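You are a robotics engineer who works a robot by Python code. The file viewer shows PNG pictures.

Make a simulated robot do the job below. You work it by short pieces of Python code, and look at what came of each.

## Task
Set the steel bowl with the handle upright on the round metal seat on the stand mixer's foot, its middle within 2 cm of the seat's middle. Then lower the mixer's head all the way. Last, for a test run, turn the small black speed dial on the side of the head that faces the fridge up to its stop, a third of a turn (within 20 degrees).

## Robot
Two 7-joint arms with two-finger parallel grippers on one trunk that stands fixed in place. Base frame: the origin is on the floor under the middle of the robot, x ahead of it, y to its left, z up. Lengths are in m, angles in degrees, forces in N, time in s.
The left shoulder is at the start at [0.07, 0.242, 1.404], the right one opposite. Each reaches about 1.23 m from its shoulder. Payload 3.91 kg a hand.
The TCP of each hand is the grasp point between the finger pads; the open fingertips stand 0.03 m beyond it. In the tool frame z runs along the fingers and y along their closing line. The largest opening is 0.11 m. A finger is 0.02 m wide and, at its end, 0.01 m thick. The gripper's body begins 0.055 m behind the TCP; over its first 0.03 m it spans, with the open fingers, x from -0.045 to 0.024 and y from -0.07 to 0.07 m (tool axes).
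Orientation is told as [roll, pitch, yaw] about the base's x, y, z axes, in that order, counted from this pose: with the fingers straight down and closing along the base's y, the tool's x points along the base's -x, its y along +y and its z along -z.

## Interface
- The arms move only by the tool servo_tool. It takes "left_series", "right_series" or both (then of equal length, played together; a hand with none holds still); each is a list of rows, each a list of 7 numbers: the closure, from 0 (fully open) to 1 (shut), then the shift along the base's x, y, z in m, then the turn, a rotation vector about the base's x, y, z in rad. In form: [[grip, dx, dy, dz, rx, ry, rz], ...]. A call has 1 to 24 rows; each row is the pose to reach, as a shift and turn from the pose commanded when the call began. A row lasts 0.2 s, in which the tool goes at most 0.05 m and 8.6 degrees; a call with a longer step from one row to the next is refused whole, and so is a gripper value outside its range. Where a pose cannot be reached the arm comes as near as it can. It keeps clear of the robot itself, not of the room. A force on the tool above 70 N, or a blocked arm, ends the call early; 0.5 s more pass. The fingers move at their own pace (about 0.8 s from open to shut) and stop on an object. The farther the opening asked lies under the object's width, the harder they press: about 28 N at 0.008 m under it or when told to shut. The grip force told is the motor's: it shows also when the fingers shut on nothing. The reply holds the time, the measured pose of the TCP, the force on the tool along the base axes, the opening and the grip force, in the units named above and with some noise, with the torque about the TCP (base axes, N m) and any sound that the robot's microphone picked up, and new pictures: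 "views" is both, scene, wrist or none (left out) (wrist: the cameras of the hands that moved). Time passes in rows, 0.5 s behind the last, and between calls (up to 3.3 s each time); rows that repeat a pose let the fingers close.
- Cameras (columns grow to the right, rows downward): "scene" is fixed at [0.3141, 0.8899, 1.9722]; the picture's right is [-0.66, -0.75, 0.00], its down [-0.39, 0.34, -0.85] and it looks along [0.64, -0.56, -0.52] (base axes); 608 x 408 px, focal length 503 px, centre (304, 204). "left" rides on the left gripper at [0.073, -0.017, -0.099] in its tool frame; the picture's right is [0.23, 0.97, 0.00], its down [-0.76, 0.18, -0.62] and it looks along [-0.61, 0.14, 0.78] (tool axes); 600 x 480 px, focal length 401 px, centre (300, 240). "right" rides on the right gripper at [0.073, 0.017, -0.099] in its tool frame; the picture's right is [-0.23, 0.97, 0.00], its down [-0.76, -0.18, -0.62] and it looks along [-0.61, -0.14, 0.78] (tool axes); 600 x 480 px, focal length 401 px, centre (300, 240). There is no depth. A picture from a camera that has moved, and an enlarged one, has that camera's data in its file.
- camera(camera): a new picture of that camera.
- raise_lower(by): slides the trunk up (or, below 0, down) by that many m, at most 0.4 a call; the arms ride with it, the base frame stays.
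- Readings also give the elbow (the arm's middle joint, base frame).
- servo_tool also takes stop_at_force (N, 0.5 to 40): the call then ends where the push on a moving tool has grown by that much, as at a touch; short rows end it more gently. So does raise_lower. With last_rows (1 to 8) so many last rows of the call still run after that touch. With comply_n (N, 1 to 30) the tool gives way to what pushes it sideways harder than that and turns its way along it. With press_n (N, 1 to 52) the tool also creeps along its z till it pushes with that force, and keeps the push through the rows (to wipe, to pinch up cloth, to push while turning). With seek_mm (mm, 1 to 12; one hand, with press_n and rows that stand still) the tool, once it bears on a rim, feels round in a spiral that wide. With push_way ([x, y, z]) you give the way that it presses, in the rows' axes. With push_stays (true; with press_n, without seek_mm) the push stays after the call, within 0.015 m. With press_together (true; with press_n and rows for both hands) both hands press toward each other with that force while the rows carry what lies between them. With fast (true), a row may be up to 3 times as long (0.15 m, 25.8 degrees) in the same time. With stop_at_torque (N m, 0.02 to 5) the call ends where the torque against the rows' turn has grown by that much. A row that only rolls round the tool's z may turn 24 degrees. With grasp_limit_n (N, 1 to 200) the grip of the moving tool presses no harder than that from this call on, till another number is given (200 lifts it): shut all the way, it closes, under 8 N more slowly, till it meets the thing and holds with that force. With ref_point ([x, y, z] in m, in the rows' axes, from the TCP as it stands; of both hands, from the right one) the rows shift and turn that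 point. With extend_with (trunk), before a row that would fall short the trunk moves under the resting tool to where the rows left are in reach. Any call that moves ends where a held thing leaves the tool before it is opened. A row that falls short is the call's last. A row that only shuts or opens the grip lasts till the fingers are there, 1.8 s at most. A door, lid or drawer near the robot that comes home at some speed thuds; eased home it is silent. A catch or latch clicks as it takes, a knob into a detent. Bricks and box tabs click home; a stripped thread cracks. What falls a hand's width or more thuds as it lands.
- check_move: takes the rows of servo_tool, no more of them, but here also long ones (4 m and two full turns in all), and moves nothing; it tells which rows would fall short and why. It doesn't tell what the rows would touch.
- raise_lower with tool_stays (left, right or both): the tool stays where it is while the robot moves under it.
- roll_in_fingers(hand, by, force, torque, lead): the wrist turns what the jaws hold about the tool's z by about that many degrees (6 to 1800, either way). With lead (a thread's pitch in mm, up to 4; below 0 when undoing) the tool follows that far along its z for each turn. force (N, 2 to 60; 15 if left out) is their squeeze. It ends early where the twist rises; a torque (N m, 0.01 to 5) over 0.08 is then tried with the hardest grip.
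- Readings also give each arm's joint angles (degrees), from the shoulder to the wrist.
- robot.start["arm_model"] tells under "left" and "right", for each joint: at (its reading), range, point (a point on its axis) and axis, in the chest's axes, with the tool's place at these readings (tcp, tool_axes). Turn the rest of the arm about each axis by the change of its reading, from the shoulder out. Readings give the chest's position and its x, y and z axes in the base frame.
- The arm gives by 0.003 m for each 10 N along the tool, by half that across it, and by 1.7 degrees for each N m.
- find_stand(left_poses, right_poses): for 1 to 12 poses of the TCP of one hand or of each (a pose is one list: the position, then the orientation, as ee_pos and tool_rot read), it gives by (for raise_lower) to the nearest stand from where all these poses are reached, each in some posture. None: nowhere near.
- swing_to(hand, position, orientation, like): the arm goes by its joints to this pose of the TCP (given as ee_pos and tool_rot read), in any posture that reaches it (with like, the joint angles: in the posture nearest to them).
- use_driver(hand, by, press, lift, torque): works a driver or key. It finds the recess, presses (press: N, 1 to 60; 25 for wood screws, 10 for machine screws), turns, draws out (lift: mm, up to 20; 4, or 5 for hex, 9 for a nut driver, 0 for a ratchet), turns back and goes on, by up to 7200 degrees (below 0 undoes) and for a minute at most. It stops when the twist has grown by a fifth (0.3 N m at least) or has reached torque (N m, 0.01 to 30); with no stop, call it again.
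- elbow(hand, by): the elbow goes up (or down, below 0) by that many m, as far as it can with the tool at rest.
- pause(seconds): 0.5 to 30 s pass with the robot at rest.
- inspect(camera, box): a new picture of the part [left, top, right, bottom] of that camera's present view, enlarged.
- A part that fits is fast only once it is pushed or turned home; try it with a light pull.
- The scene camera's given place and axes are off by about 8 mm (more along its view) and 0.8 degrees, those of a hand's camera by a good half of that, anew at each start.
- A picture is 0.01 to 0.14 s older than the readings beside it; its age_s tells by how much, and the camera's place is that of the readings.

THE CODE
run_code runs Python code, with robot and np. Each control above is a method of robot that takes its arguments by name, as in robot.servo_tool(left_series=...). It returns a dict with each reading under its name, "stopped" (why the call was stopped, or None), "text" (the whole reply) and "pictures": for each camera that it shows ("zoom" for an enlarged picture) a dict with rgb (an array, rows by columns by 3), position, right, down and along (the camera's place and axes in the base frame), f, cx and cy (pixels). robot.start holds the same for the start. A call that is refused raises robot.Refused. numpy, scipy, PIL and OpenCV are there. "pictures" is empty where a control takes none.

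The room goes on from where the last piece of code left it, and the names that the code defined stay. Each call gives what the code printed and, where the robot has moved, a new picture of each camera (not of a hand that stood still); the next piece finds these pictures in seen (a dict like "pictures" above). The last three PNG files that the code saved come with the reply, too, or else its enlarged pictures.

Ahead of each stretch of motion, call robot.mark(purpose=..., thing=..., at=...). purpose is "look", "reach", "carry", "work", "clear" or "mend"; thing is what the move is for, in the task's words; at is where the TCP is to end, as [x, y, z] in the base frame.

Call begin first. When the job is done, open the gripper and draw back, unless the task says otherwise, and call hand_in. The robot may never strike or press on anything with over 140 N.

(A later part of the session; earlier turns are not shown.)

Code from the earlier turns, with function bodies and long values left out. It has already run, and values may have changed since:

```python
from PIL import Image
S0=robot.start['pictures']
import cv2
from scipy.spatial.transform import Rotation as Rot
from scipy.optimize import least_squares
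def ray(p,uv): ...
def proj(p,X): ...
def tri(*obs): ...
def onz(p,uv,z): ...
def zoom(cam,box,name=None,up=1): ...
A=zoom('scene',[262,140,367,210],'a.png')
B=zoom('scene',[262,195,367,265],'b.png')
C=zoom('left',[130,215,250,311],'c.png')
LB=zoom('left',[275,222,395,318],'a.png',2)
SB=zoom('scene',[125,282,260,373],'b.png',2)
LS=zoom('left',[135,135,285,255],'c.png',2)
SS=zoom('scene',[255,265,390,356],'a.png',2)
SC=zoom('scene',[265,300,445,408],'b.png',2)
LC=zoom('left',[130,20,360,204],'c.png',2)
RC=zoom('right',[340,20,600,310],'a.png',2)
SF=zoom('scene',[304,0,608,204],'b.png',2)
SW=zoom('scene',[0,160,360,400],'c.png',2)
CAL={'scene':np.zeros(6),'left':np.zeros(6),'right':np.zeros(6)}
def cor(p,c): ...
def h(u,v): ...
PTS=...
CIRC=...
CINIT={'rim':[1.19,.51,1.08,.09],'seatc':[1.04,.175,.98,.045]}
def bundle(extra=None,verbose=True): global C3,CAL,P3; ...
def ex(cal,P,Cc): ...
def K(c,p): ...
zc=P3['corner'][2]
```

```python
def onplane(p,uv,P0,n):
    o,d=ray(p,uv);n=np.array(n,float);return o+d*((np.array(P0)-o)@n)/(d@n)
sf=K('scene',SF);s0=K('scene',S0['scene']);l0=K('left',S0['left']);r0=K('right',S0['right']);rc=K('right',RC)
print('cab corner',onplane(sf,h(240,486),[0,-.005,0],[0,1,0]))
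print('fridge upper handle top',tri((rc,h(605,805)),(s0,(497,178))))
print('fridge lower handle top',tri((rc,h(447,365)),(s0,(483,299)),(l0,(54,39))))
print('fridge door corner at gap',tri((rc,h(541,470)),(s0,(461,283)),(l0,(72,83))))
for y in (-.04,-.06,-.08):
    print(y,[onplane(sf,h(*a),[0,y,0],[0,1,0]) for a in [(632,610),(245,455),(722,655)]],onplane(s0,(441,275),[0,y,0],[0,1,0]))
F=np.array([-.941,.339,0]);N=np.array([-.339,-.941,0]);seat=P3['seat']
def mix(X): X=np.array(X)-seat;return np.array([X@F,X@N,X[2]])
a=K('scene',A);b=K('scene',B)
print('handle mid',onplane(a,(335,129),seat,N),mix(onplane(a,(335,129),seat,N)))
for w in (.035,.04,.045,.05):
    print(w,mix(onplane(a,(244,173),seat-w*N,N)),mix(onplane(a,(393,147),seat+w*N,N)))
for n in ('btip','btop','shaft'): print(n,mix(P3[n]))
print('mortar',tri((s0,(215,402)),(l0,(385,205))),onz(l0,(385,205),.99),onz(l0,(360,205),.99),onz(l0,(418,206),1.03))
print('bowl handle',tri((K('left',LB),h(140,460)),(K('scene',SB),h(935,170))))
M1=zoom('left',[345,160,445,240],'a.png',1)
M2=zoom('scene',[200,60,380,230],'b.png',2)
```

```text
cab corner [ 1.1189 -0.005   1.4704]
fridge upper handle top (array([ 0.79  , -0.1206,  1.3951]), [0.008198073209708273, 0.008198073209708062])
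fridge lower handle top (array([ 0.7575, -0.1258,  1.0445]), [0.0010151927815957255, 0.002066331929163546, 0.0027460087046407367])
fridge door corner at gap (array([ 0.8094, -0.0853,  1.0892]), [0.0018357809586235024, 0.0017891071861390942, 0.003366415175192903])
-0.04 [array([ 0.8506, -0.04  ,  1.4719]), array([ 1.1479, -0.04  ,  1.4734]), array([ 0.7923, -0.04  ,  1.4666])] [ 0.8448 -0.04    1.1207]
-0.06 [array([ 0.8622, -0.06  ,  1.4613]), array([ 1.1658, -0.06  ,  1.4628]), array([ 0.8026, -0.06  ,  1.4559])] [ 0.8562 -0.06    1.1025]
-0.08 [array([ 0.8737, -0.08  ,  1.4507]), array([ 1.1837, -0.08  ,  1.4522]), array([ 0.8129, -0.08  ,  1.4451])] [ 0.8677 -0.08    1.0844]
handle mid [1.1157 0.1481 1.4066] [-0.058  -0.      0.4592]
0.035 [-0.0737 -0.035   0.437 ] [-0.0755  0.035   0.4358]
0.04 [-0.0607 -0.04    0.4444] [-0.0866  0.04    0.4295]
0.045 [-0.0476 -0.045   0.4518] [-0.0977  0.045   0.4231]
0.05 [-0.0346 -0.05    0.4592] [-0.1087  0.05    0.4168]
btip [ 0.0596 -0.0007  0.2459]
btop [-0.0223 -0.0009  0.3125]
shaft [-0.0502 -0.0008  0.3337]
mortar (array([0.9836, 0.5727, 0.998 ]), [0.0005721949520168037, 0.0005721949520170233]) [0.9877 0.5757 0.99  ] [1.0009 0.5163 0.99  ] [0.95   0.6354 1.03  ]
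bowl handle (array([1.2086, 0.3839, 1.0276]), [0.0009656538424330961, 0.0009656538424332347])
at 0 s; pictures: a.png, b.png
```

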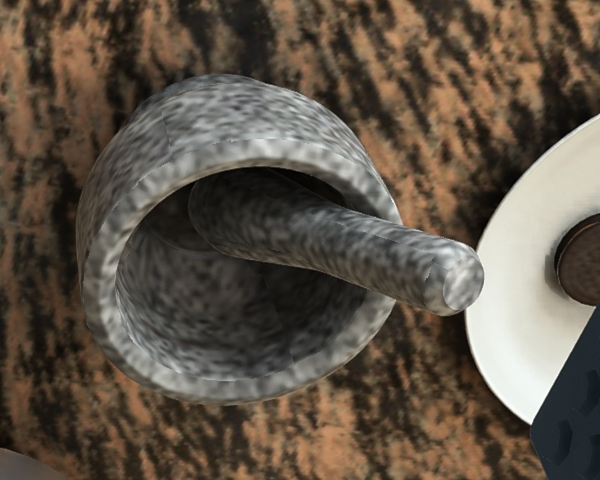

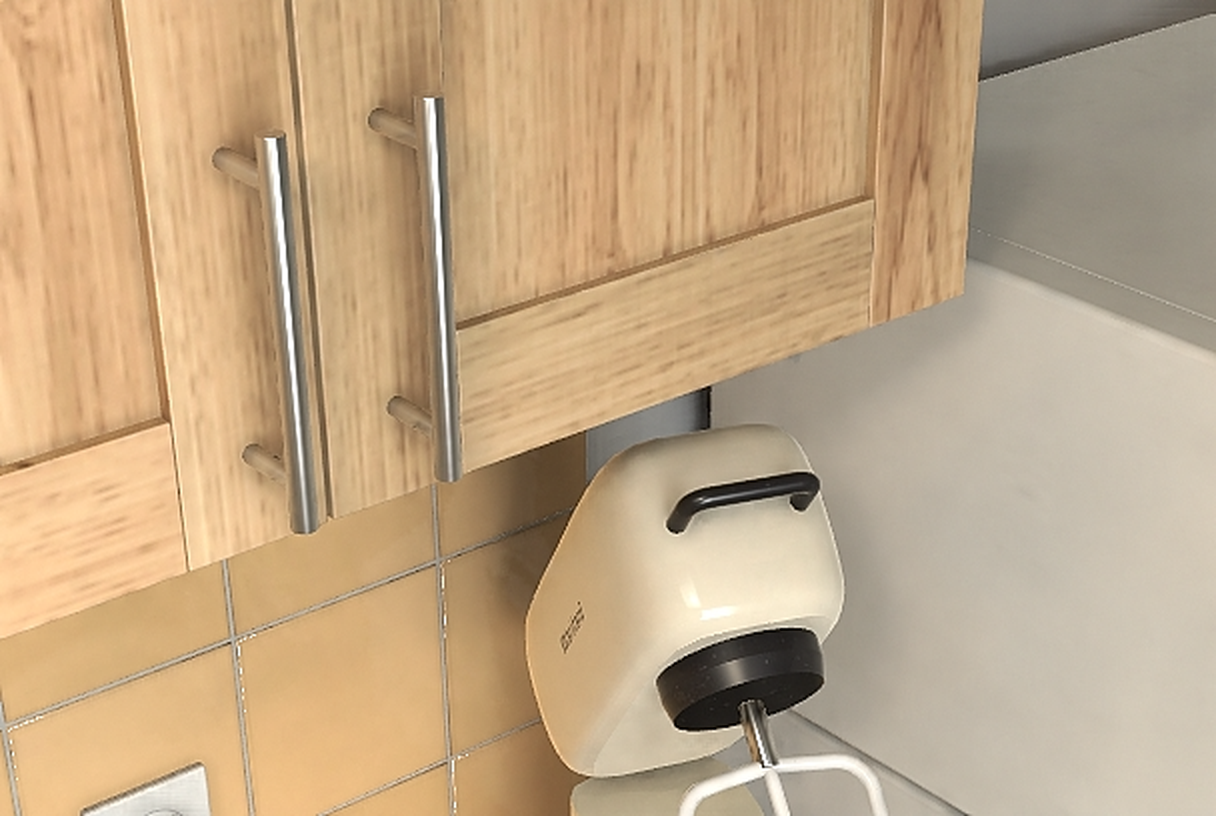

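```python
AM=robot.start['arm_model']
R0=np.diag([-1.,1,-1])
def rpy2R(r): return Rot.from_euler('xyz',r,degrees=True).as_matrix()@R0
def R2rpy(R): return Rot.from_matrix(R@R0.T).as_euler('xyz',degrees=True)
CH=np.array(robot.start['chest axes']).T; CP=np.array(robot.start['chest position'])
def fk(hand,q,cp=None):
    m=AM[hand];R=np.eye(3);t=np.zeros(3);pts=[]
    cp=CP if cp is None else np.array(cp)
    for i in range(7):
        p=np.array(m['point'][i]);pts.append(R@p+t)
        a=np.array(m['axis'][i]);Ri=Rot.from_rotvec(a/np.linalg.norm(a)*np.radians(q[i]-m['at'][i])).as_matrix()
        t=R@(p-Ri@p)+t;R=R@Ri
    return CH@(R@np.array(m['tcp'])+t)+cp, CH@R@np.array(m['tool_axes']).T, np.array(pts)@CH.T+cp
def ik(hand,P,R,q0,cp=None,elb=None,w=1e-4):
    rg=np.array(AM[hand]['range']);q0=np.clip(q0,rg[:,0]+.5,rg[:,1]-.5)
    def res(q):
        p,r,pts=fk(hand,q,cp)
        e=list(p-P)+list(.2*Rot.from_matrix(r@R.T).as_rotvec())+list(w*np.radians(q-q0))
        if elb is not None: e+=list(.003*(pts[3]-elb))
        return e
    s=least_squares(res,q0,bounds=(rg[:,0],rg[:,1]),x_scale=50)
    return s.x,np.linalg.norm(s.fun[:6])
print(fk('left',robot.start['left_joint angles']))
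bc=C3['rim'][:3].copy();br=C3['rim'][3]
def rimpose(c,az,lean,depth=.015):
    P=np.array([c[0]+br*np.cos(np.radians(az)),c[1]+br*np.sin(np.radians(az)),c[2]-depth])
    return P,rpy2R([0,-lean,az-90])
sc=np.array([seat[0],seat[1],seat[2]+.15])
for az in (100,110,120,135,150):
  for lean in (45,50):
    P,R=rimpose(bc,az,lean);P2,R2=rimpose(sc,70,lean)
    r=robot.find_stand(left_poses=[list(P)+list(R2rpy(R)),list(P2)+list(R2rpy(R2))])
    q,e=ik('left',P,R,np.array([80,20,-70,30,0,40,-90.]),CP-[0,0,.15])
    print(az,lean,P,r['text'][:200],q.round(),round(e,4))
c_=K('left',C)
print('beater corners',[mix(tri((c_,u),(b,v))[0]) for u,v in [((468,228),(298,322)),((415,368),(259,190)),((232,130),(503,270)),((163,272),(475,150))]])
print('column top',[mix(tri((c_,u),(b,v))[0]) for u,v in [((325,327),(180,257)),((140,262),(345,220))]])
```

```text
(array([0.5678, 0.2716, 1.7052]), array([[-1.    ,  0.0015,  0.0054],
       [ 0.0015,  1.    ,  0.0016],
       [-0.0054,  0.0016, -1.    ]]), array([[0.0694, 0.1557, 1.404 ],
       [0.0695, 0.2424, 1.4041],
       [0.1408, 0.3696, 1.4749],
       [0.3281, 0.6437, 1.6607],
       [0.4187, 0.54  , 1.7498],
       [0.5667, 0.2713, 1.8953],
       [0.5671, 0.2714, 1.8403]]))
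100 45 [1.1931 0.6123 1.0415] by: None [  86.   29.  -97.   22.  -90.   37. -172.] 0.0167
100 50 [1.1931 0.6123 1.0415] by: None [  86.   30.  -97.   23.  -90.   33. -172.] 0.0091
110 45 [1.1764 0.6078 1.0415] by: None [  93.   27. -129.   23.  -68.   35. -160.] 0.0
110 50 [1.1764 0.6078 1.0415] by: None [  95.   29. -134.   30.  -74.   28. -150.] 0.0
120 45 [1.1607 0.6005 1.0415] by: None [  97.   27. -139.   32.  -77.   36. -135.] 0.0
120 50 [1.1607 0.6005 1.0415] by: None [  99.   28. -144.   37.  -85.   31. -124.] 0.0
135 45 [1.1401 0.5848 1.0415] by: None [ 101.   25. -147.   37.  -84.   44. -111.] 0.0
135 50 [1.1401 0.5848 1.0415] by: None [ 101.   25. -147.   41.  -94.   42. -102.] 0.0
150 45 [1.1243 0.5642 1.0415] by: None [ 100.   22. -147.   36.  -87.   55.  -97.] 0.0
150 50 [1.1243 0.5642 1.0415] by: None [ 101.   22. -147.   39.  -95.   55.  -91.] 0.0
beater corners [array([ 0.0288, -0.0485,  0.2637]), array([-0.01  , -0.0514,  0.3074]), array([0.0278, 0.0488, 0.2655]), array([-0.0109,  0.0499,  0.3066])]
column top [array([-0.1388, -0.0416,  0.1806]), array([-0.1432,  0.0468,  0.1801])]
at 0 s; pictures: scene
```

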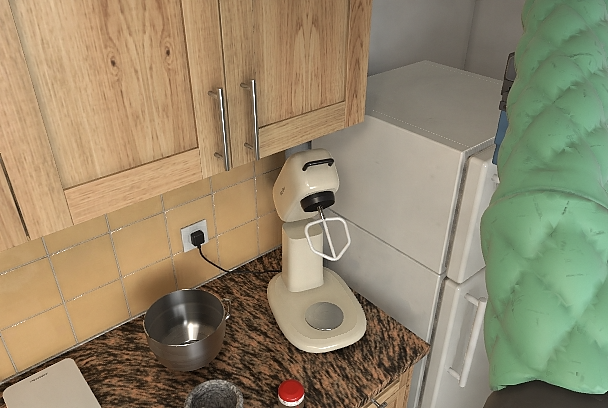

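```python
FL=np.diag([-1.,-1,1])
def pose(P,R): return [float(v) for v in list(P)+list(R2rpy(R))]
for flip in (0,1):
  for lean in (35,45,55):
    out=[]
    for az in (100,120,135,150,165):
        P,R=rimpose(bc,az,lean)
        if flip: R=R@FL
        out.append((az,robot.find_stand(left_poses=[pose(P,R)])['by']))
    out2=[]
    for az in (60,70,90,110):
        P,R=rimpose(sc,az,lean)
        if flip: R=R@FL
        out2.append((az,robot.find_stand(left_poses=[pose(P,R)])['by']))
    print(flip,lean,out,out2)
```

```text
0 35 [(100, None), (120, None), (135, None), (150, None), (165, None)] [(60, -0.1), (70, -0.1), (90, -0.1), (110, -0.1)]
0 45 [(100, None), (120, None), (135, None), (150, None), (165, None)] [(60, -0.1), (70, -0.1), (90, -0.1), (110, -0.1)]
0 55 [(100, None), (120, None), (135, -0.2), (150, None), (165, None)] [(60, -0.1), (70, -0.1), (90, -0.1), (110, 0.0)]
1 35 [(100, None), (120, None), (135, None), (150, None), (165, None)] [(60, -0.1), (70, -0.1), (90, -0.1), (110, -0.1)]
1 45 [(100, None), (120, None), (135, None), (150, None), (165, None)] [(60, -0.1), (70, -0.1), (90, -0.1), (110, -0.1)]
1 55 [(100, None), (120, None), (135, -0.2), (150, None), (165, None)] [(60, -0.1), (70, -0.1), (90, -0.1), (110, 0.0)]
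at 0 s; pictures: scene
```

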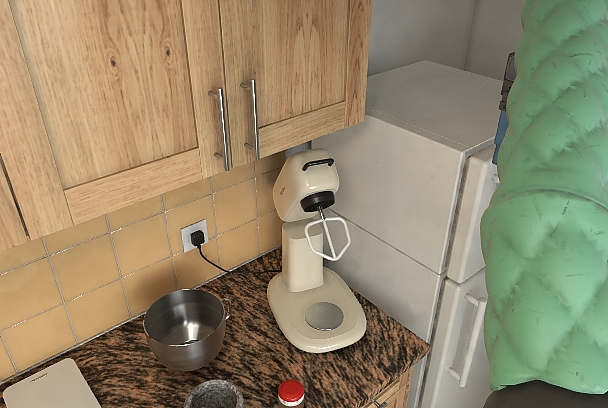

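```python
ST=dict(robot.start)
def cur(hand): return np.array(ST[hand+'_ee_pos']),rpy2R(ST[hand+'_tool_rot'])
def row(g,P,R,P0,Rr0): return [float(g)]+[float(v) for v in P-P0]+[float(v) for v in Rot.from_matrix(R@Rr0.T).as_rotvec()]
P0,Rr0=cur('left')
for az,lean in [(120,45),(130,45),(130,50)]:
    P,R=rimpose(bc,az,lean)
    rows=[row(.5,P-.2*R[:,2],R,P0,Rr0),row(.5,P-.1*R[:,2],R,P0,Rr0),row(.5,P-.05*R[:,2],R,P0,Rr0),row(.5,P-.025*R[:,2],R,P0,Rr0),row(.5,P,R,P0,Rr0)]
    r=robot.check_move(left_series=rows);print(az,lean,np.linalg.norm(P-.19*R[:,2]-[.07,.242,1.404]),r['text'])
print(r.keys())
```

```text
120 45 1.0422330851632626 every row is in reach
130 45 1.033773188374292 every row is in reach
130 50 1.026673313456905 every row is in reach
dict_keys(['stopped', 'text', 'every row is in reach', 'pictures'])
at 0 s; pictures: scene
```

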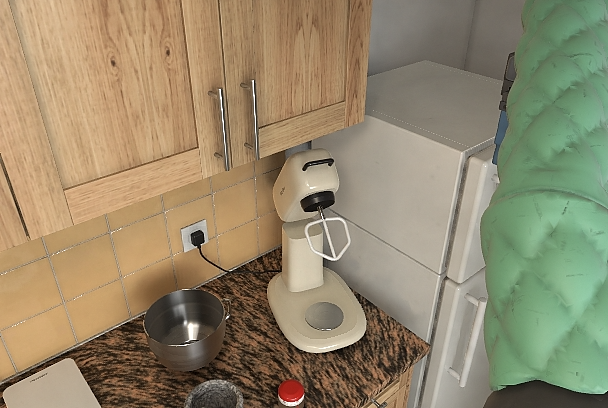

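```python
from scipy.spatial.transform import Slerp
from scipy.interpolate import PchipInterpolator
CMD={}
def upd(r):
    for k,v in r.items():
        if k!='pictures': ST[k]=v
    return r
def show(r,hand):
    print('stopped:',r['stopped'],'| t',r.get('time'))
    print(r['text'])
def path(P0,Rr0,g0,wps,step=.04,dang=7,ease=True):
    Ps=np.array([P0]+[w[0] for w in wps]);Rs=Rot.from_matrix([Rr0]+[w[1] for w in wps]);gs=[g0]+[w[2] for w in wps]
    d=[max(np.linalg.norm(Ps[i+1]-Ps[i])/step,np.degrees((Rs[i+1]*Rs[i].inv()).magnitude())/dang,1e-3) for i in range(len(wps))]
    s=np.concatenate([[0],np.cumsum(d)])
    n=int(np.ceil(s[-1]+(1.6 if ease else 0)))
    w=np.ones(n)
    if ease and n>=4: w[[0,-1]]=.4;w[[1,-2]]=.8
    t=np.minimum(np.cumsum(w)/w.sum()*s[-1],s[-1])
    fP=PchipInterpolator(s,Ps);fR=Slerp(s,Rs)
    return [(fP(x),fR(x).as_matrix(),float(np.interp(x,s,gs))) for x in t]
def play(hand,pts,check=False,**kw):
    P0,Rr0,g0=CMD[hand]
    rows=[row(g,P,R,P0,Rr0) for P,R,g in pts]
    if check: return robot.check_move(**{hand+'_series':rows})['text'],len(rows)
    r=upd(robot.servo_tool(**{hand+'_series':rows},**kw))
    CMD[hand]=pts[-1] if r['stopped'] is None and 'comply_n' not in kw and 'press_n' not in kw else (*cur(hand),pts[-1][2])
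    return r
def go(hand,wps,step=.04,dang=7,ease=True,hold=0,**kw):
    pts=path(*CMD[hand],wps,step,dang,ease);pts+=[pts[-1]]*hold
    return play(hand,pts,**kw)
AZ=125;LEAN=45
PG,RG=rimpose(bc,AZ,LEAN)
robot.mark(purpose='reach',thing='steel bowl with the handle',at=PG.tolist())
r=upd(robot.raise_lower(by=-.15));print(r['text'])
for hd in ('left','right'): CMD[hd]=(*cur(hd),0.)
r=go('left',[(np.array([.69,.30,1.42]),rpy2R([0,-42,0]),.15)],views='both');print(r['text'])
V1=r['pictures']
```

```text
time: 2.4
left_ee_pos: [0.5821, 0.2739, 1.5515]
left_tool_rot: [0.0, 0.1, 0.0]
left_ft_force: [-0.1, 0.5, -0.2]
left_ft_torque: [-0.02, 0.0, 0.01]
left_grip_width: 0.11
left_finger_force: 0.1
left_joint angles: [134.8, 51.7, -90.2, 103.9, -52.4, 115.3, -119.2]
left_elbow: [0.3285, 0.644, 1.5123]
right_ee_pos: [0.5008, -0.2105, 1.5103]
right_tool_rot: [0.0, 0.1, -0.1]
right_ft_force: [0.5, 0.5, -0.2]
right_ft_torque: [0.04, 0.01, 0.0]
right_grip_width: 0.1101
right_finger_force: 0.0
right_joint angles: [127.3, 51.0, -77.9, 115.9, -48.1, 113.4, -103.4]
right_elbow: [0.3581, -0.6413, 1.4833]
trunk travel left (down, up): [-0.699, 0.241]
chest position: [0.01, 0.0, 1.2551]
chest axes: [[1.0, 0.0, -0.0073], [0.0, 1.0, -0.0002], [0.0073, 0.0002, 1.0]]
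time: 5.0
left_ee_pos: [0.6867, 0.2998, 1.4197]
left_tool_rot: [0.0, -41.7, 0.1]
left_ft_force: [0.2, 0.3, -0.1]
left_ft_torque: [0.04, 0.03, 0.03]
left_grip_width: 0.093
left_finger_force: 0.1
left_joint angles: [131.2, 62.3, -99.6, 121.3, -96.0, 81.4, -120.4]
left_elbow: [0.2879, 0.7044, 1.4389]
right_ee_pos: [0.5019, -0.2093, 1.5112]
right_tool_rot: [-0.1, 0.1, -0.1]
right_ft_force: [-1.1, 1.2, 0.6]
right_ft_torque: [-0.02, -0.02, 0.02]
right_grip_width: 0.1101
right_finger_force: 0.0
right_joint angles: [127.3, 51.0, -78.0, 115.8, -48.1, 113.4, -103.5]
right_elbow: [0.359, -0.6421, 1.4827]
left joints allow a turn about the tool's z of: [50.0, -290.0]
trunk travel left (down, up): [-0.699, 0.241]
chest position: [0.0106, 0.0015, 1.2542]
chest axes: [[1.0, 0.0, -0.0074], [0.0, 1.0, -0.0007], [0.0074, 0.0007, 1.0]]
at 5 s; pictures: scene, right, left
```

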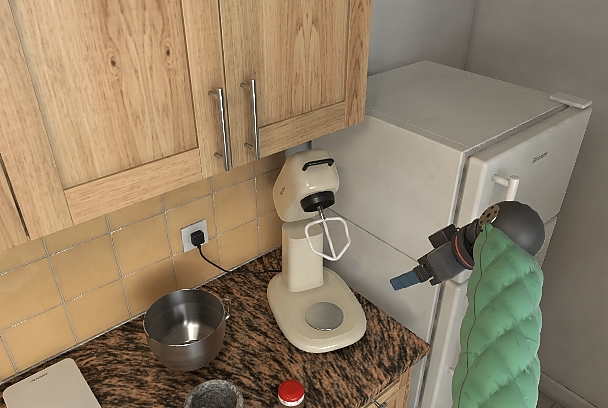

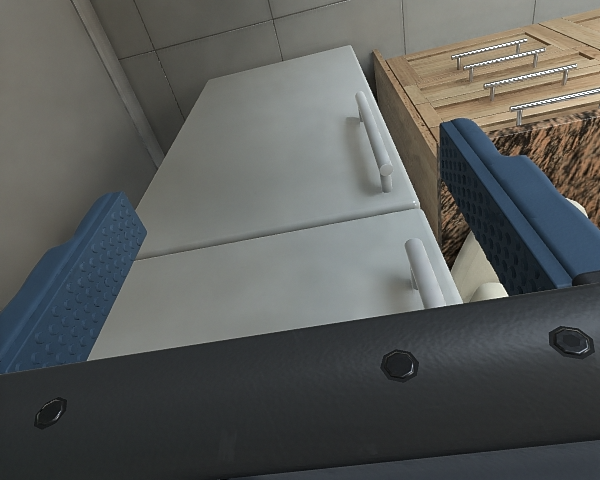

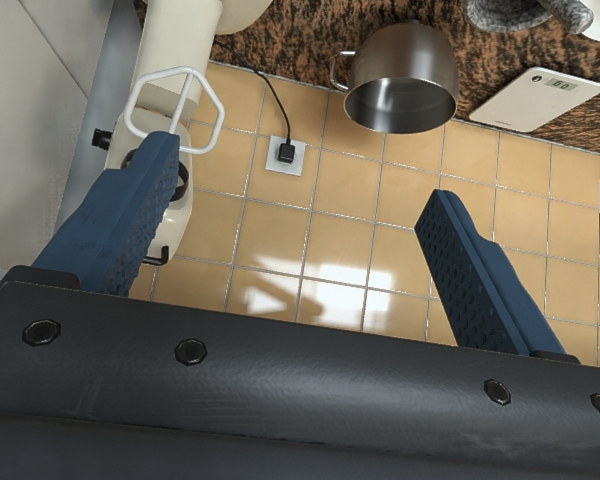

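```python
D1=zoom('left',[65,98,165,178],'a.png',2)
H1=zoom('left',[30,50,310,274],'b.png',2)
B1=zoom('left',[320,10,480,138],'c.png',2)
```

```text
at 5 s; pictures: a.png, b.png, c.png
```

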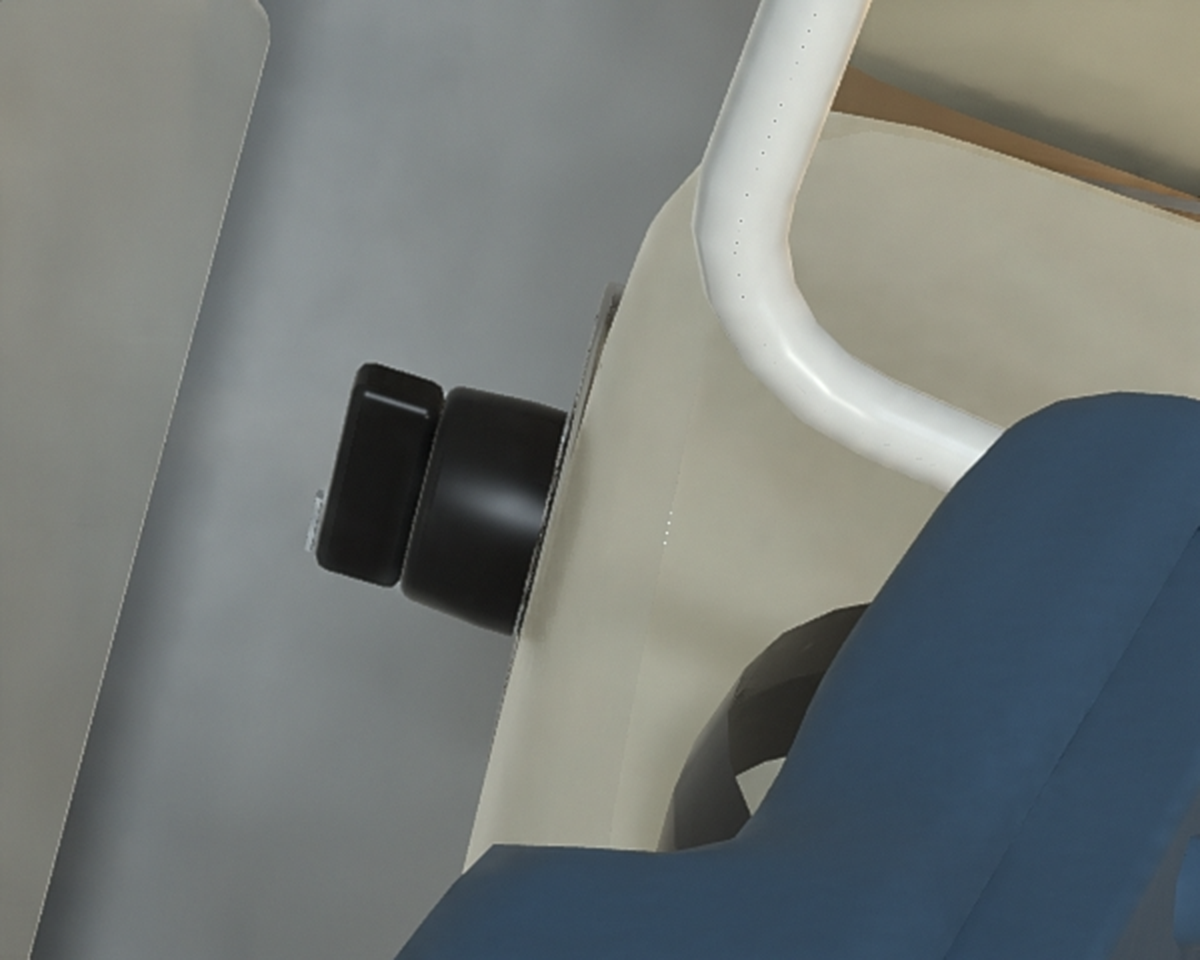

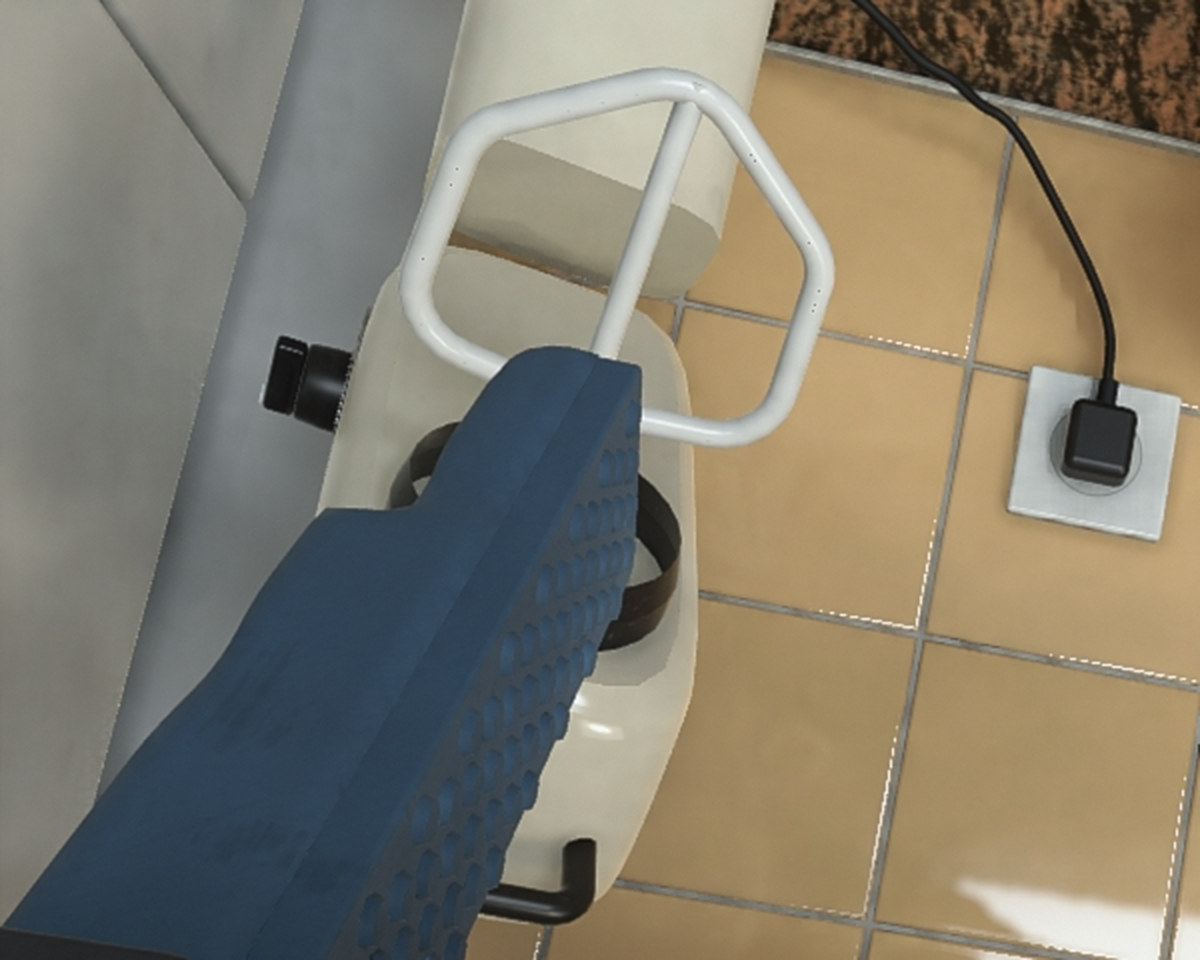

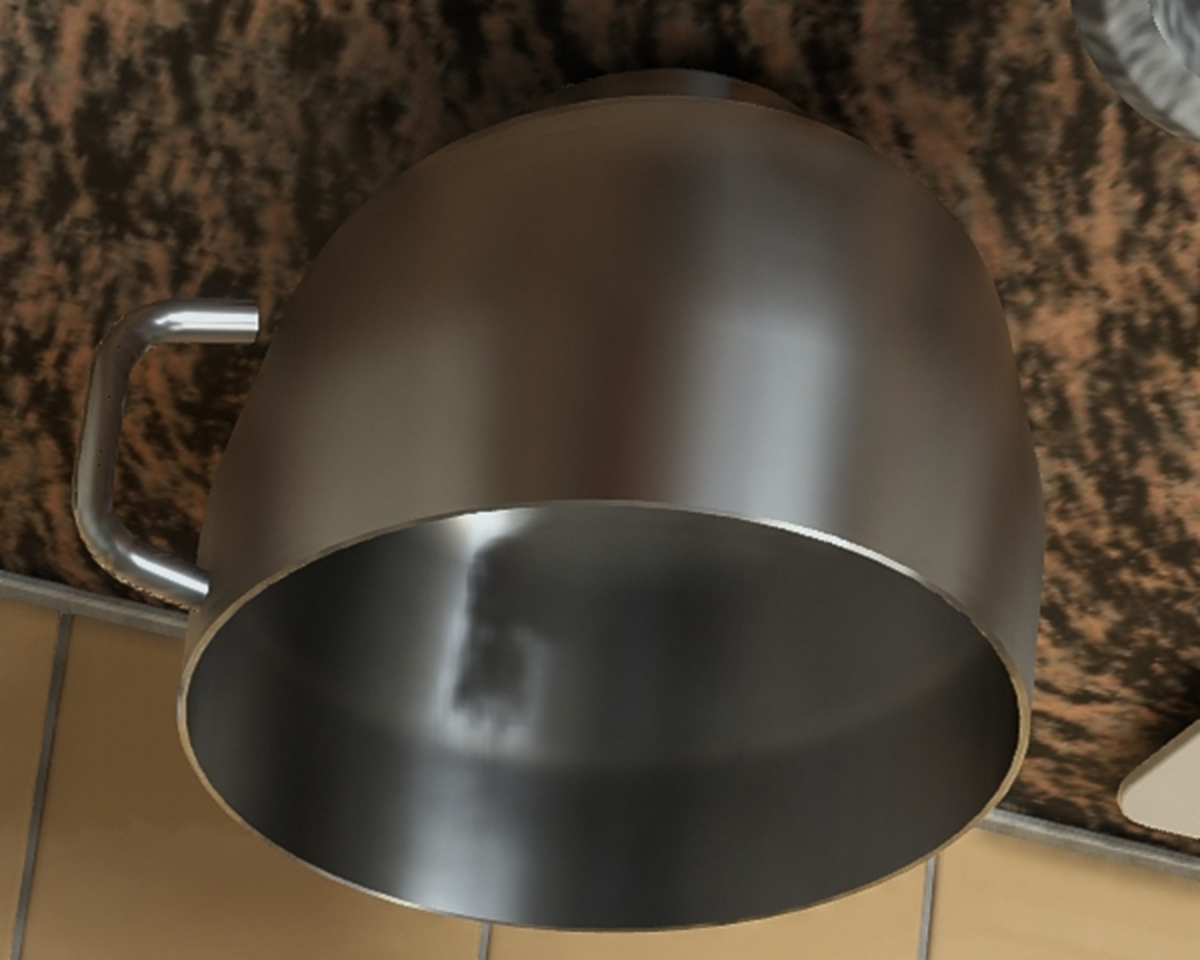

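```python
G1=zoom('scene',[380,185,560,306],'a.png',2)
g=K('scene',G1);P,R=cur('left')
im=cv2.resize(G1['rgb'],None,fx=2,fy=2,interpolation=cv2.INTER_CUBIC)
def draw(im,p,X,col=(255,0,0),s=2,closed=False,dots=False):
    uv=(proj(p,np.array(X))*s).round().astype(np.int32)
    if dots:
        for a in uv: cv2.circle(im,tuple(int(v) for v in a),3,col,-1)
    else: cv2.polylines(im,[uv],closed,col,1,cv2.LINE_AA)
T=lambda X:np.array(X)@R.T+P
draw(im,g,T([[0,0,.03],[0,0,0],[0,0,-.055],[0,0,-.1],[0,0,-.135],[0,0,-.19],[.073,-.017,-.099]]),dots=True)
for z in (-.055,-.085): draw(im,g,T([[-.045,-.07,z],[.024,-.07,z],[.024,.07,z],[-.045,.07,z]]),(255,255,0),closed=True)
for s in (-1,1): draw(im,g,T([[-.01,s*.0465,.03],[.01,s*.0465,.03],[.01,s*.0565,.03],[-.01,s*.0565,.03]]),(0,255,0),closed=True)
Image.fromarray(im).save('b.png')
```

```text
at 5 s; pictures: a.png, b.png
```

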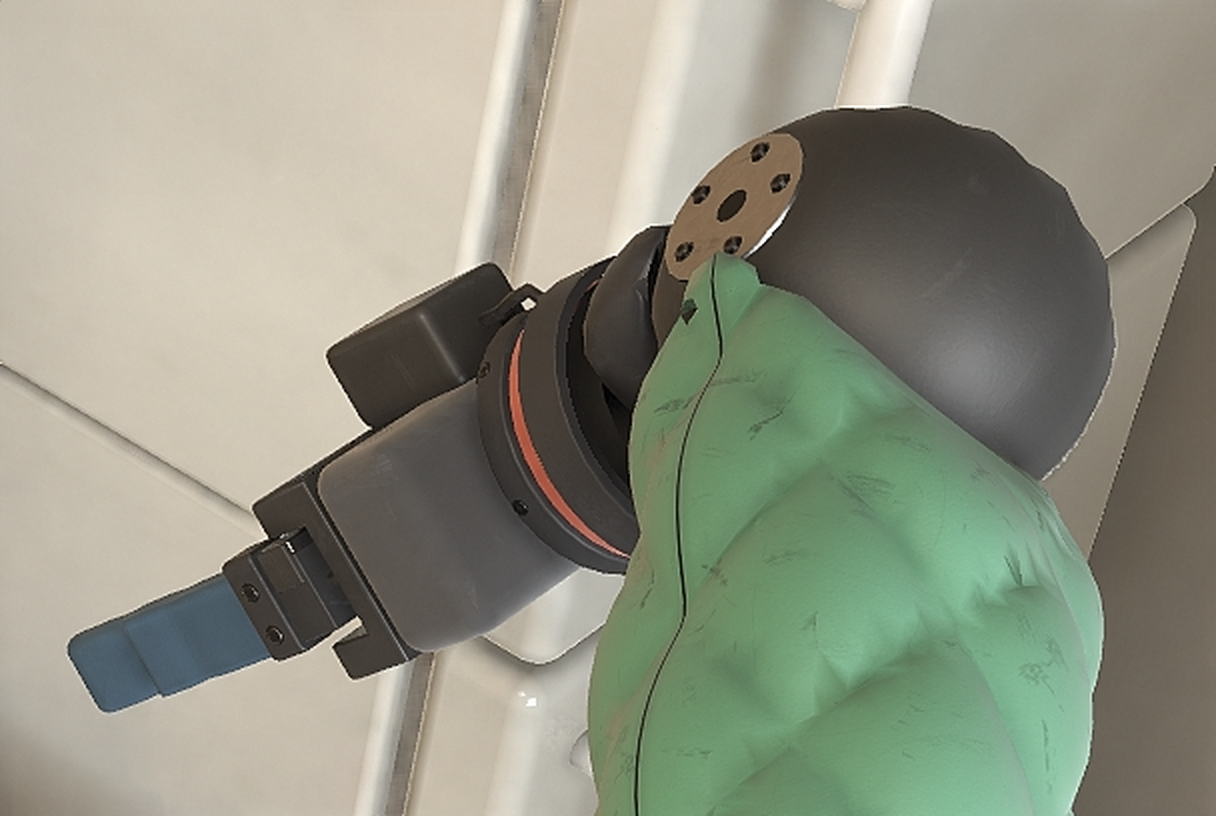

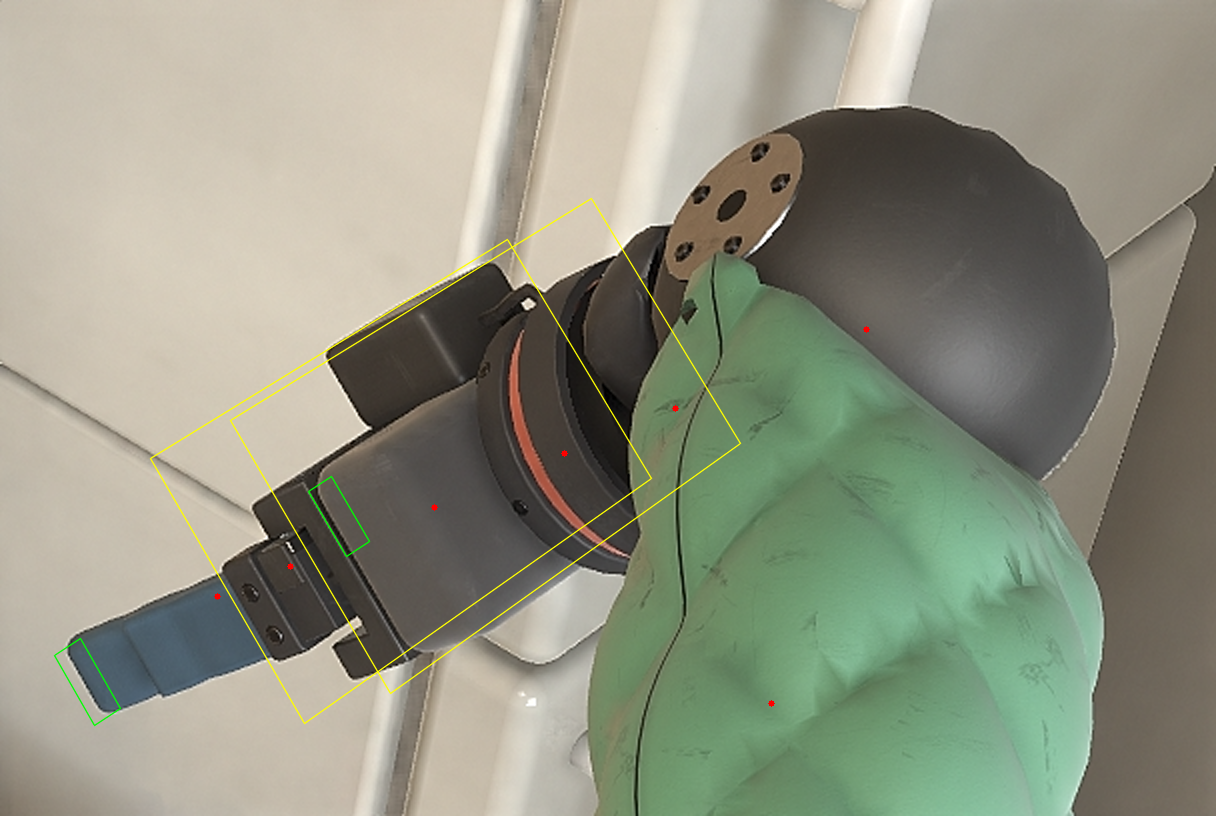

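```python
PTS['btip'].append(('left',H1,h(697,88)))
PTS['barL']=[('left',H1,h(580,843)),('scene',A,(244,174))]
PTS['sock1']=[('left',H1,h(1032,368)),('scene',SW,h(704,280))]
PTS['sock2']=[('left',H1,h(1181,395)),('scene',SW,h(623,315))]
PTS['sock3']=[('left',H1,h(1160,540)),('scene',SW,h(611,236))]
PTS['sock4']=[('left',H1,h(1008,510)),('scene',SW,h(695,203))]
PTS['bh']=[('left',B1,h(258,324)),('left',LB,h(266,338))]
CIRC['rim'].append(('left',B1,[h(*a) for a in [(182,710),(205,640),(280,573),(400,525),(520,504),(640,504),(780,524),(900,568),(990,638),(1024,720),(995,795),(900,870),(780,913),(620,931),(470,916),(330,876),(225,800)]]))
bundle(ex)
bc=C3['rim'][:3].copy();br=C3['rim'][3];seat=P3['seat'].copy();zc=P3['corner'][2]
d=P3['btip']-P3['shaft'];F=np.array([d[0],d[1],0]);F/=np.linalg.norm(F);N=np.array([-F[1],F[0],0]);print(F,N,np.degrees(np.arctan2(np.linalg.norm(d[:2]),-d[2])))
h1=K('left',H1);d1=K('left',D1)
print('barL',mix(P3['barL']),'bar corner',mix(tri((h1,h(572,905)),(K('scene',A),(262,146)))[0]))
print('cam',mix(h1['position']))
for u in (-.10,-.13,-.16,-.19,-.22):
    print(u,[mix(onplane(d1,h(*a),seat+u*F,F)) for a in [(566,410),(515,635),(422,487),(338,463)]])
print('fridge back edge',[tri((h1,h(247,207)),(K('scene',S0['scene']),a)) for a in [(312,197)]],onplane(h1,h(247,207),[1.40,0,0],[1,0,0]))
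print('col top',[mix(onz(h1,h(*a),seat[2]+.18)) for a in [(505,140),(690,210),(720,240),(680,297),(610,282),(455,232)]])
```

```text
cost 12.365781537526104 204
scene [-0.4266 -0.4787 -0.5825] [-0.0002  0.0068 -0.0043]
left [-0.1227  0.1349  0.0892] [-0.0019 -0.0004 -0.0049]
right [-0.0944  0.3094 -0.2508] [0.0014 0.0007 0.0013]
seat [1.0617 0.1725 0.9472] [0.3, 0.3]
corner [ 0.818  -0.0026  0.9054] [0.2, 0.2, 0.3]
h1a [0.8196 0.1641 0.8   ] [1.2, 0.2, 0.9]
h1b [0.819  0.3665 0.8003] [0.1, 0.9]
h2a [0.8196 0.1641 0.6514] [0.5, 0.6]
h2b [0.8189 0.3666 0.6515] [0.5, 0.6]
h3a [0.8198 0.1643 0.5032] [0.8, 0.5]
h3b [0.8189 0.3662 0.5031] [0.5, 0.2]
h4a [0.8199 0.1638 0.3966] [0.3, 0.5]
h4b [0.8188 0.3664 0.3966] [0.7, 0.3]
red [0.9192 0.4095 0.9706] [1.0, 1.2]
btip [1.0068 0.1927 1.1914] [0.2, 0.6, 0.3]
btop [1.0835 0.1658 1.2594] [0.4, 0.7]
shaft [1.1097 0.1564 1.2807] [0.1, 0.1]
barL [1.143  0.1805 1.384 ] [0.3, 0.6]
sock1 [1.4424 0.3083 1.0565] [0.5, 1.0]
sock2 [1.4434 0.3906 1.0538] [0.3, 0.6]
sock3 [1.4423 0.3912 1.1384] [0.5, 1.0]
sock4 [1.4426 0.3084 1.1383] [0.0, 0.0]
bh [1.2061 0.4245 0.9701] [0.2, 0.3]
{'rim': array([1.2076, 0.5206, 1.0575, 0.0991]), 'seatc': array([1.062 , 0.1725, 0.9473, 0.0549])}
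[-0.9429  0.3331  0.    ] [-0.3331 -0.9429  0.    ] 50.68761972547094
barL [-0.074  -0.0346  0.4369] bar corner [-0.0567 -0.0334  0.4582]
cam [0.507  0.0644 0.4995]
-0.1 [array([-0.1   ,  0.0642,  0.2907]), array([-0.1   ,  0.0637,  0.3188]), array([-0.1   ,  0.0766,  0.3049]), array([-0.1   ,  0.0854,  0.305 ])]
-0.13 [array([-0.13  ,  0.0642,  0.2803]), array([-0.13  ,  0.0636,  0.3099]), array([-0.13  ,  0.0772,  0.2952]), array([-0.13  ,  0.0864,  0.2954])]
-0.16 [array([-0.16  ,  0.0641,  0.27  ]), array([-0.16  ,  0.0636,  0.3009]), array([-0.16  ,  0.0778,  0.2856]), array([-0.16  ,  0.0875,  0.2858])]
-0.19 [array([-0.19  ,  0.0641,  0.2597]), array([-0.19  ,  0.0635,  0.292 ]), array([-0.19  ,  0.0784,  0.276 ]), array([-0.19  ,  0.0885,  0.2762])]
-0.22 [array([-0.22  ,  0.0641,  0.2494]), array([-0.22  ,  0.0635,  0.2831]), array([-0.22  ,  0.079 ,  0.2664]), array([-0.22  ,  0.0896,  0.2666])]
fridge back edge [(array([ 1.4103, -0.0827,  1.0768]), [0.001904647012677307, 0.0019046470126770753])] [ 1.4    -0.0771  1.0798]
col top [array([-0.1415,  0.0323,  0.18  ]), array([-0.1409, -0.0369,  0.18  ]), array([-0.1562, -0.0529,  0.18  ]), array([-0.2219, -0.0531,  0.18  ]), array([-0.2319, -0.0251,  0.18  ]), array([-0.2368,  0.038 ,  0.18  ])]
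at 5 s; pictures: none, as the robot has not moved
```

```python
PG,RG=rimpose(bc,AZ,LEAN,.013)
tg=RG[:,2].copy();tg[2]=0;tg/=np.linalg.norm(tg)
PG=PG-.003*tg-.0007*RG[:,1]
PRE=PG-.05*RG[:,2]+[0,0,.025]
wps=[(PG-.15*RG[:,2]+[0,0,.04],RG,.5),(PRE,RG,.55)]
print(go('left',wps+[(PG,RG,.55)],check=True))
robot.mark(purpose='reach',thing='steel bowl with the handle',at=PG.tolist())
r=go('left',wps);print(r['text']);print(PRE)
G2=zoom('scene',[110,230,320,371],'a.png',2)
L2=robot.camera(camera='left')['pictures']['left']
def circ(c,r,n=72): return [[c[0]+r*np.cos(t),c[1]+r*np.sin(t),c[2]] for t in np.linspace(0,2*np.pi,n)]
im=cv2.resize(L2['rgb'],None,fx=2,fy=2,interpolation=cv2.INTER_CUBIC)
draw(im,K('left',L2),circ(bc,br));draw(im,K('left',L2),[PG],(0,255,0),dots=True)
Image.fromarray(im).save('b.png')
```

```text
('every row is in reach', 19)
time: 9.1
left_ee_pos: [1.1158, 0.5791, 1.105]
left_tool_rot: [0.3, -45.1, 34.5]
left_ft_force: [0.2, 1.1, 0.2]
left_ft_torque: [-0.05, 0.02, -0.01]
left_grip_width: 0.0494
left_finger_force: 0.0
left_joint angles: [98.8, 40.5, -110.3, 54.5, -115.6, 54.5, -117.7]
left_elbow: [0.5028, 0.5641, 1.3075]
right_ee_pos: [0.5002, -0.208, 1.5107]
right_tool_rot: [-0.1, 0.1, -0.1]
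right_ft_force: [-0.4, 0.5, 0.6]
right_ft_torque: [0.0, 0.03, 0.0]
right_grip_width: 0.1101
right_finger_force: 0.1
right_joint angles: [127.5, 51.1, -77.8, 116.1, -47.8, 113.4, -103.2]
right_elbow: [0.3572, -0.6399, 1.4829]
left joints allow a turn about the tool's z of: [50.0, -300.0]
trunk travel left (down, up): [-0.699, 0.241]
chest position: [0.0127, 0.0008, 1.253]
chest axes: [[1.0, -0.0001, -0.0095], [0.0001, 1.0, -0.0006], [0.0095, 0.0006, 1.0]]
[1.1198 0.5792 1.1049]
at 9 s; pictures: scene, left, a.png, b.png
```

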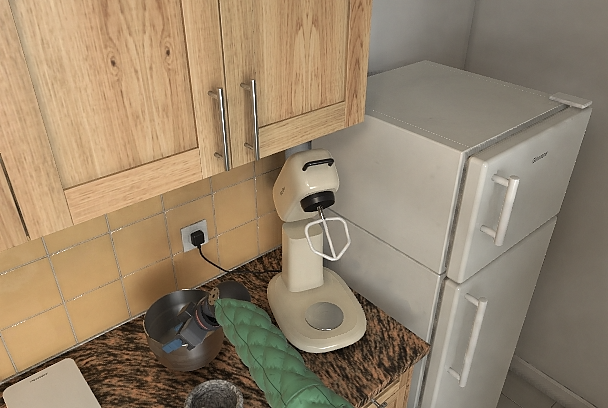

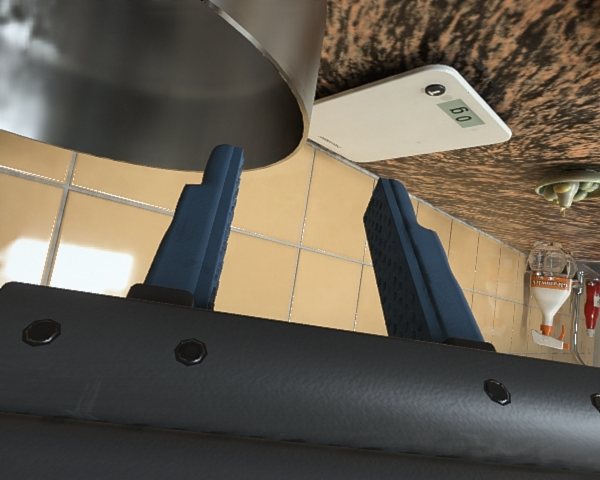

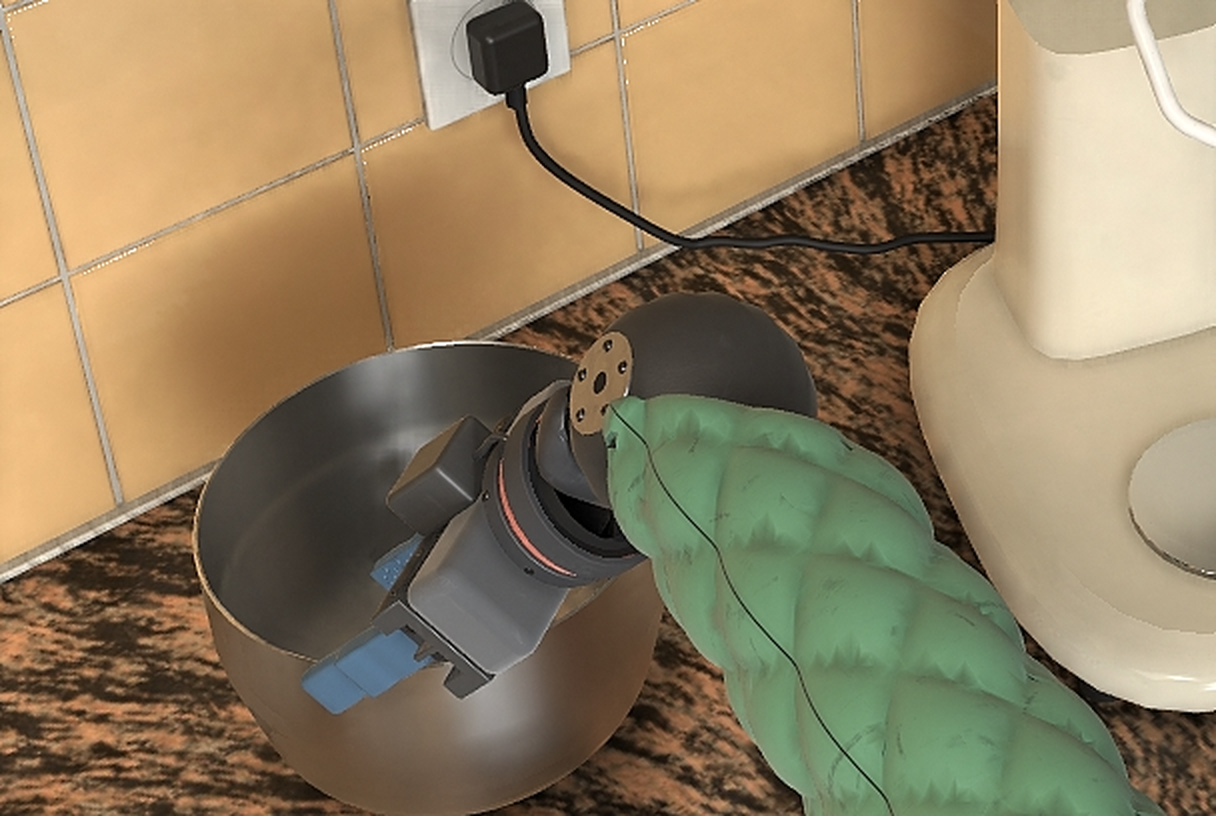

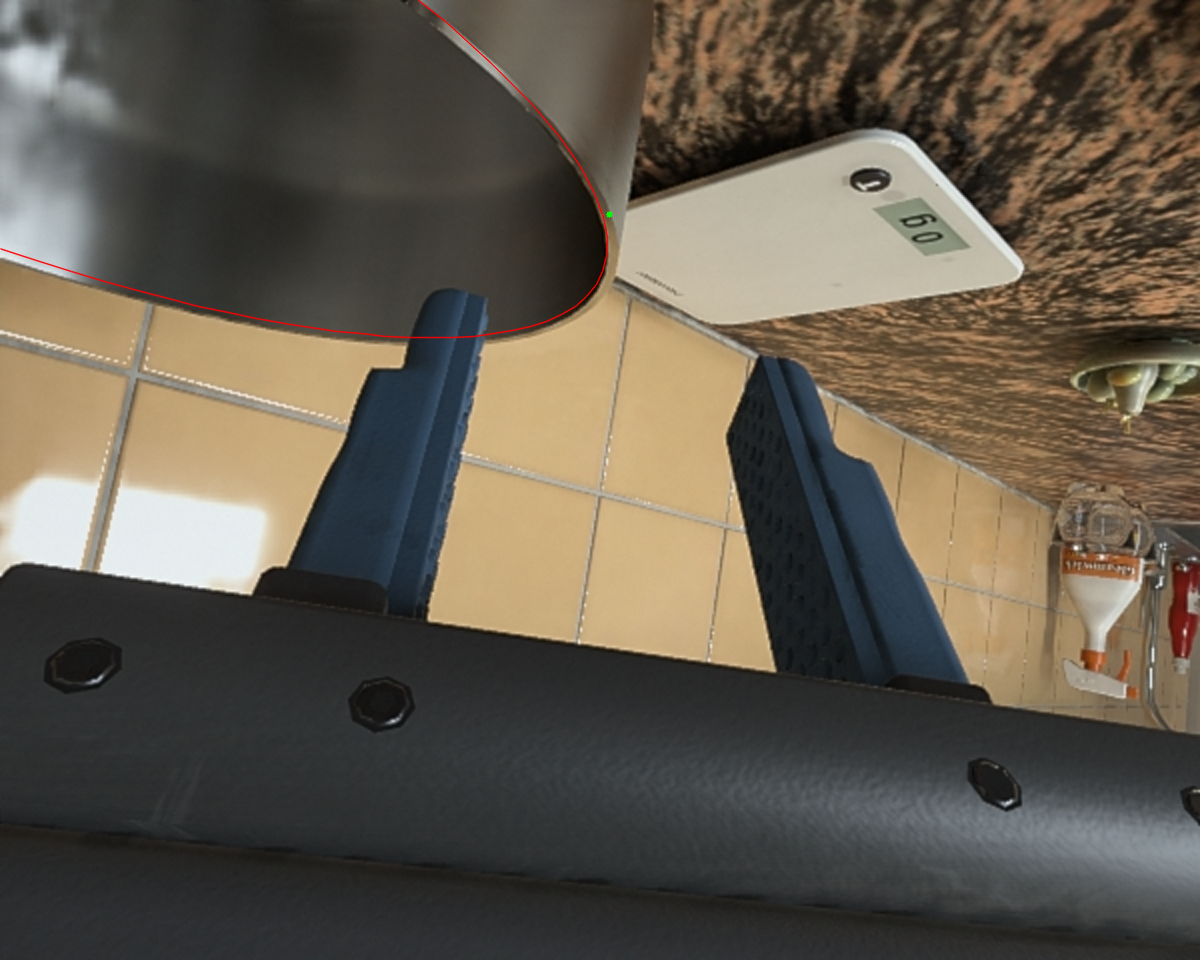

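```python
def sync(hand): CMD[hand]=(*cur(hand),CMD[hand][2])
sync('left')
PG2=PG+.0015*RG[:,1]
pts=path(*CMD['left'],[(PG2,RG,.72)],step=.02)
pts+=[(PG2,RG,.85),(PG2,RG,1.)]
r=play('left',pts);print(r['text']);print(PG2)
G3=zoom('scene',[110,250,290,371],'a.png',2)
```

```text
time: 11.7
left_ee_pos: [1.1476, 0.6003, 1.0429]
left_tool_rot: [-0.6, -44.7, 35.8]
left_ft_force: [1.4, 0.8, 1.6]
left_mean force: [0.96, -0.27, 1.17]
left_ft_torque: [-0.1, 0.04, 0.11]
left_grip_width: 0.0081
left_finger_force: 27.6
left_joint angles: [92.7, 35.4, -108.7, 41.7, -112.3, 48.8, -122.8]
left_elbow: [0.5287, 0.5271, 1.2658]
right_ee_pos: [0.5018, -0.2094, 1.5099]
right_tool_rot: [-0.1, 0.1, -0.1]
right_ft_force: [-0.3, -0.4, -0.1]
right_mean force: [0.08, 0.05, 0.06]
right_ft_torque: [0.0, 0.01, 0.0]
right_grip_width: 0.1101
right_finger_force: 0.0
right_joint angles: [127.5, 51.1, -77.8, 116.1, -47.8, 113.4, -103.2]
right_elbow: [0.3556, -0.6389, 1.4826]
left joints allow a turn about the tool's z of: [50.0, -300.0]
trunk travel left (down, up): [-0.699, 0.241]
chest position: [0.0126, 0.001, 1.2518]
chest axes: [[0.9999, 0.0, -0.0101], [0.0, 1.0, -0.0004], [0.0101, 0.0004, 0.9999]]
[1.1479 0.6007 1.0445]
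at 12 s; pictures: scene, left, a.png
```

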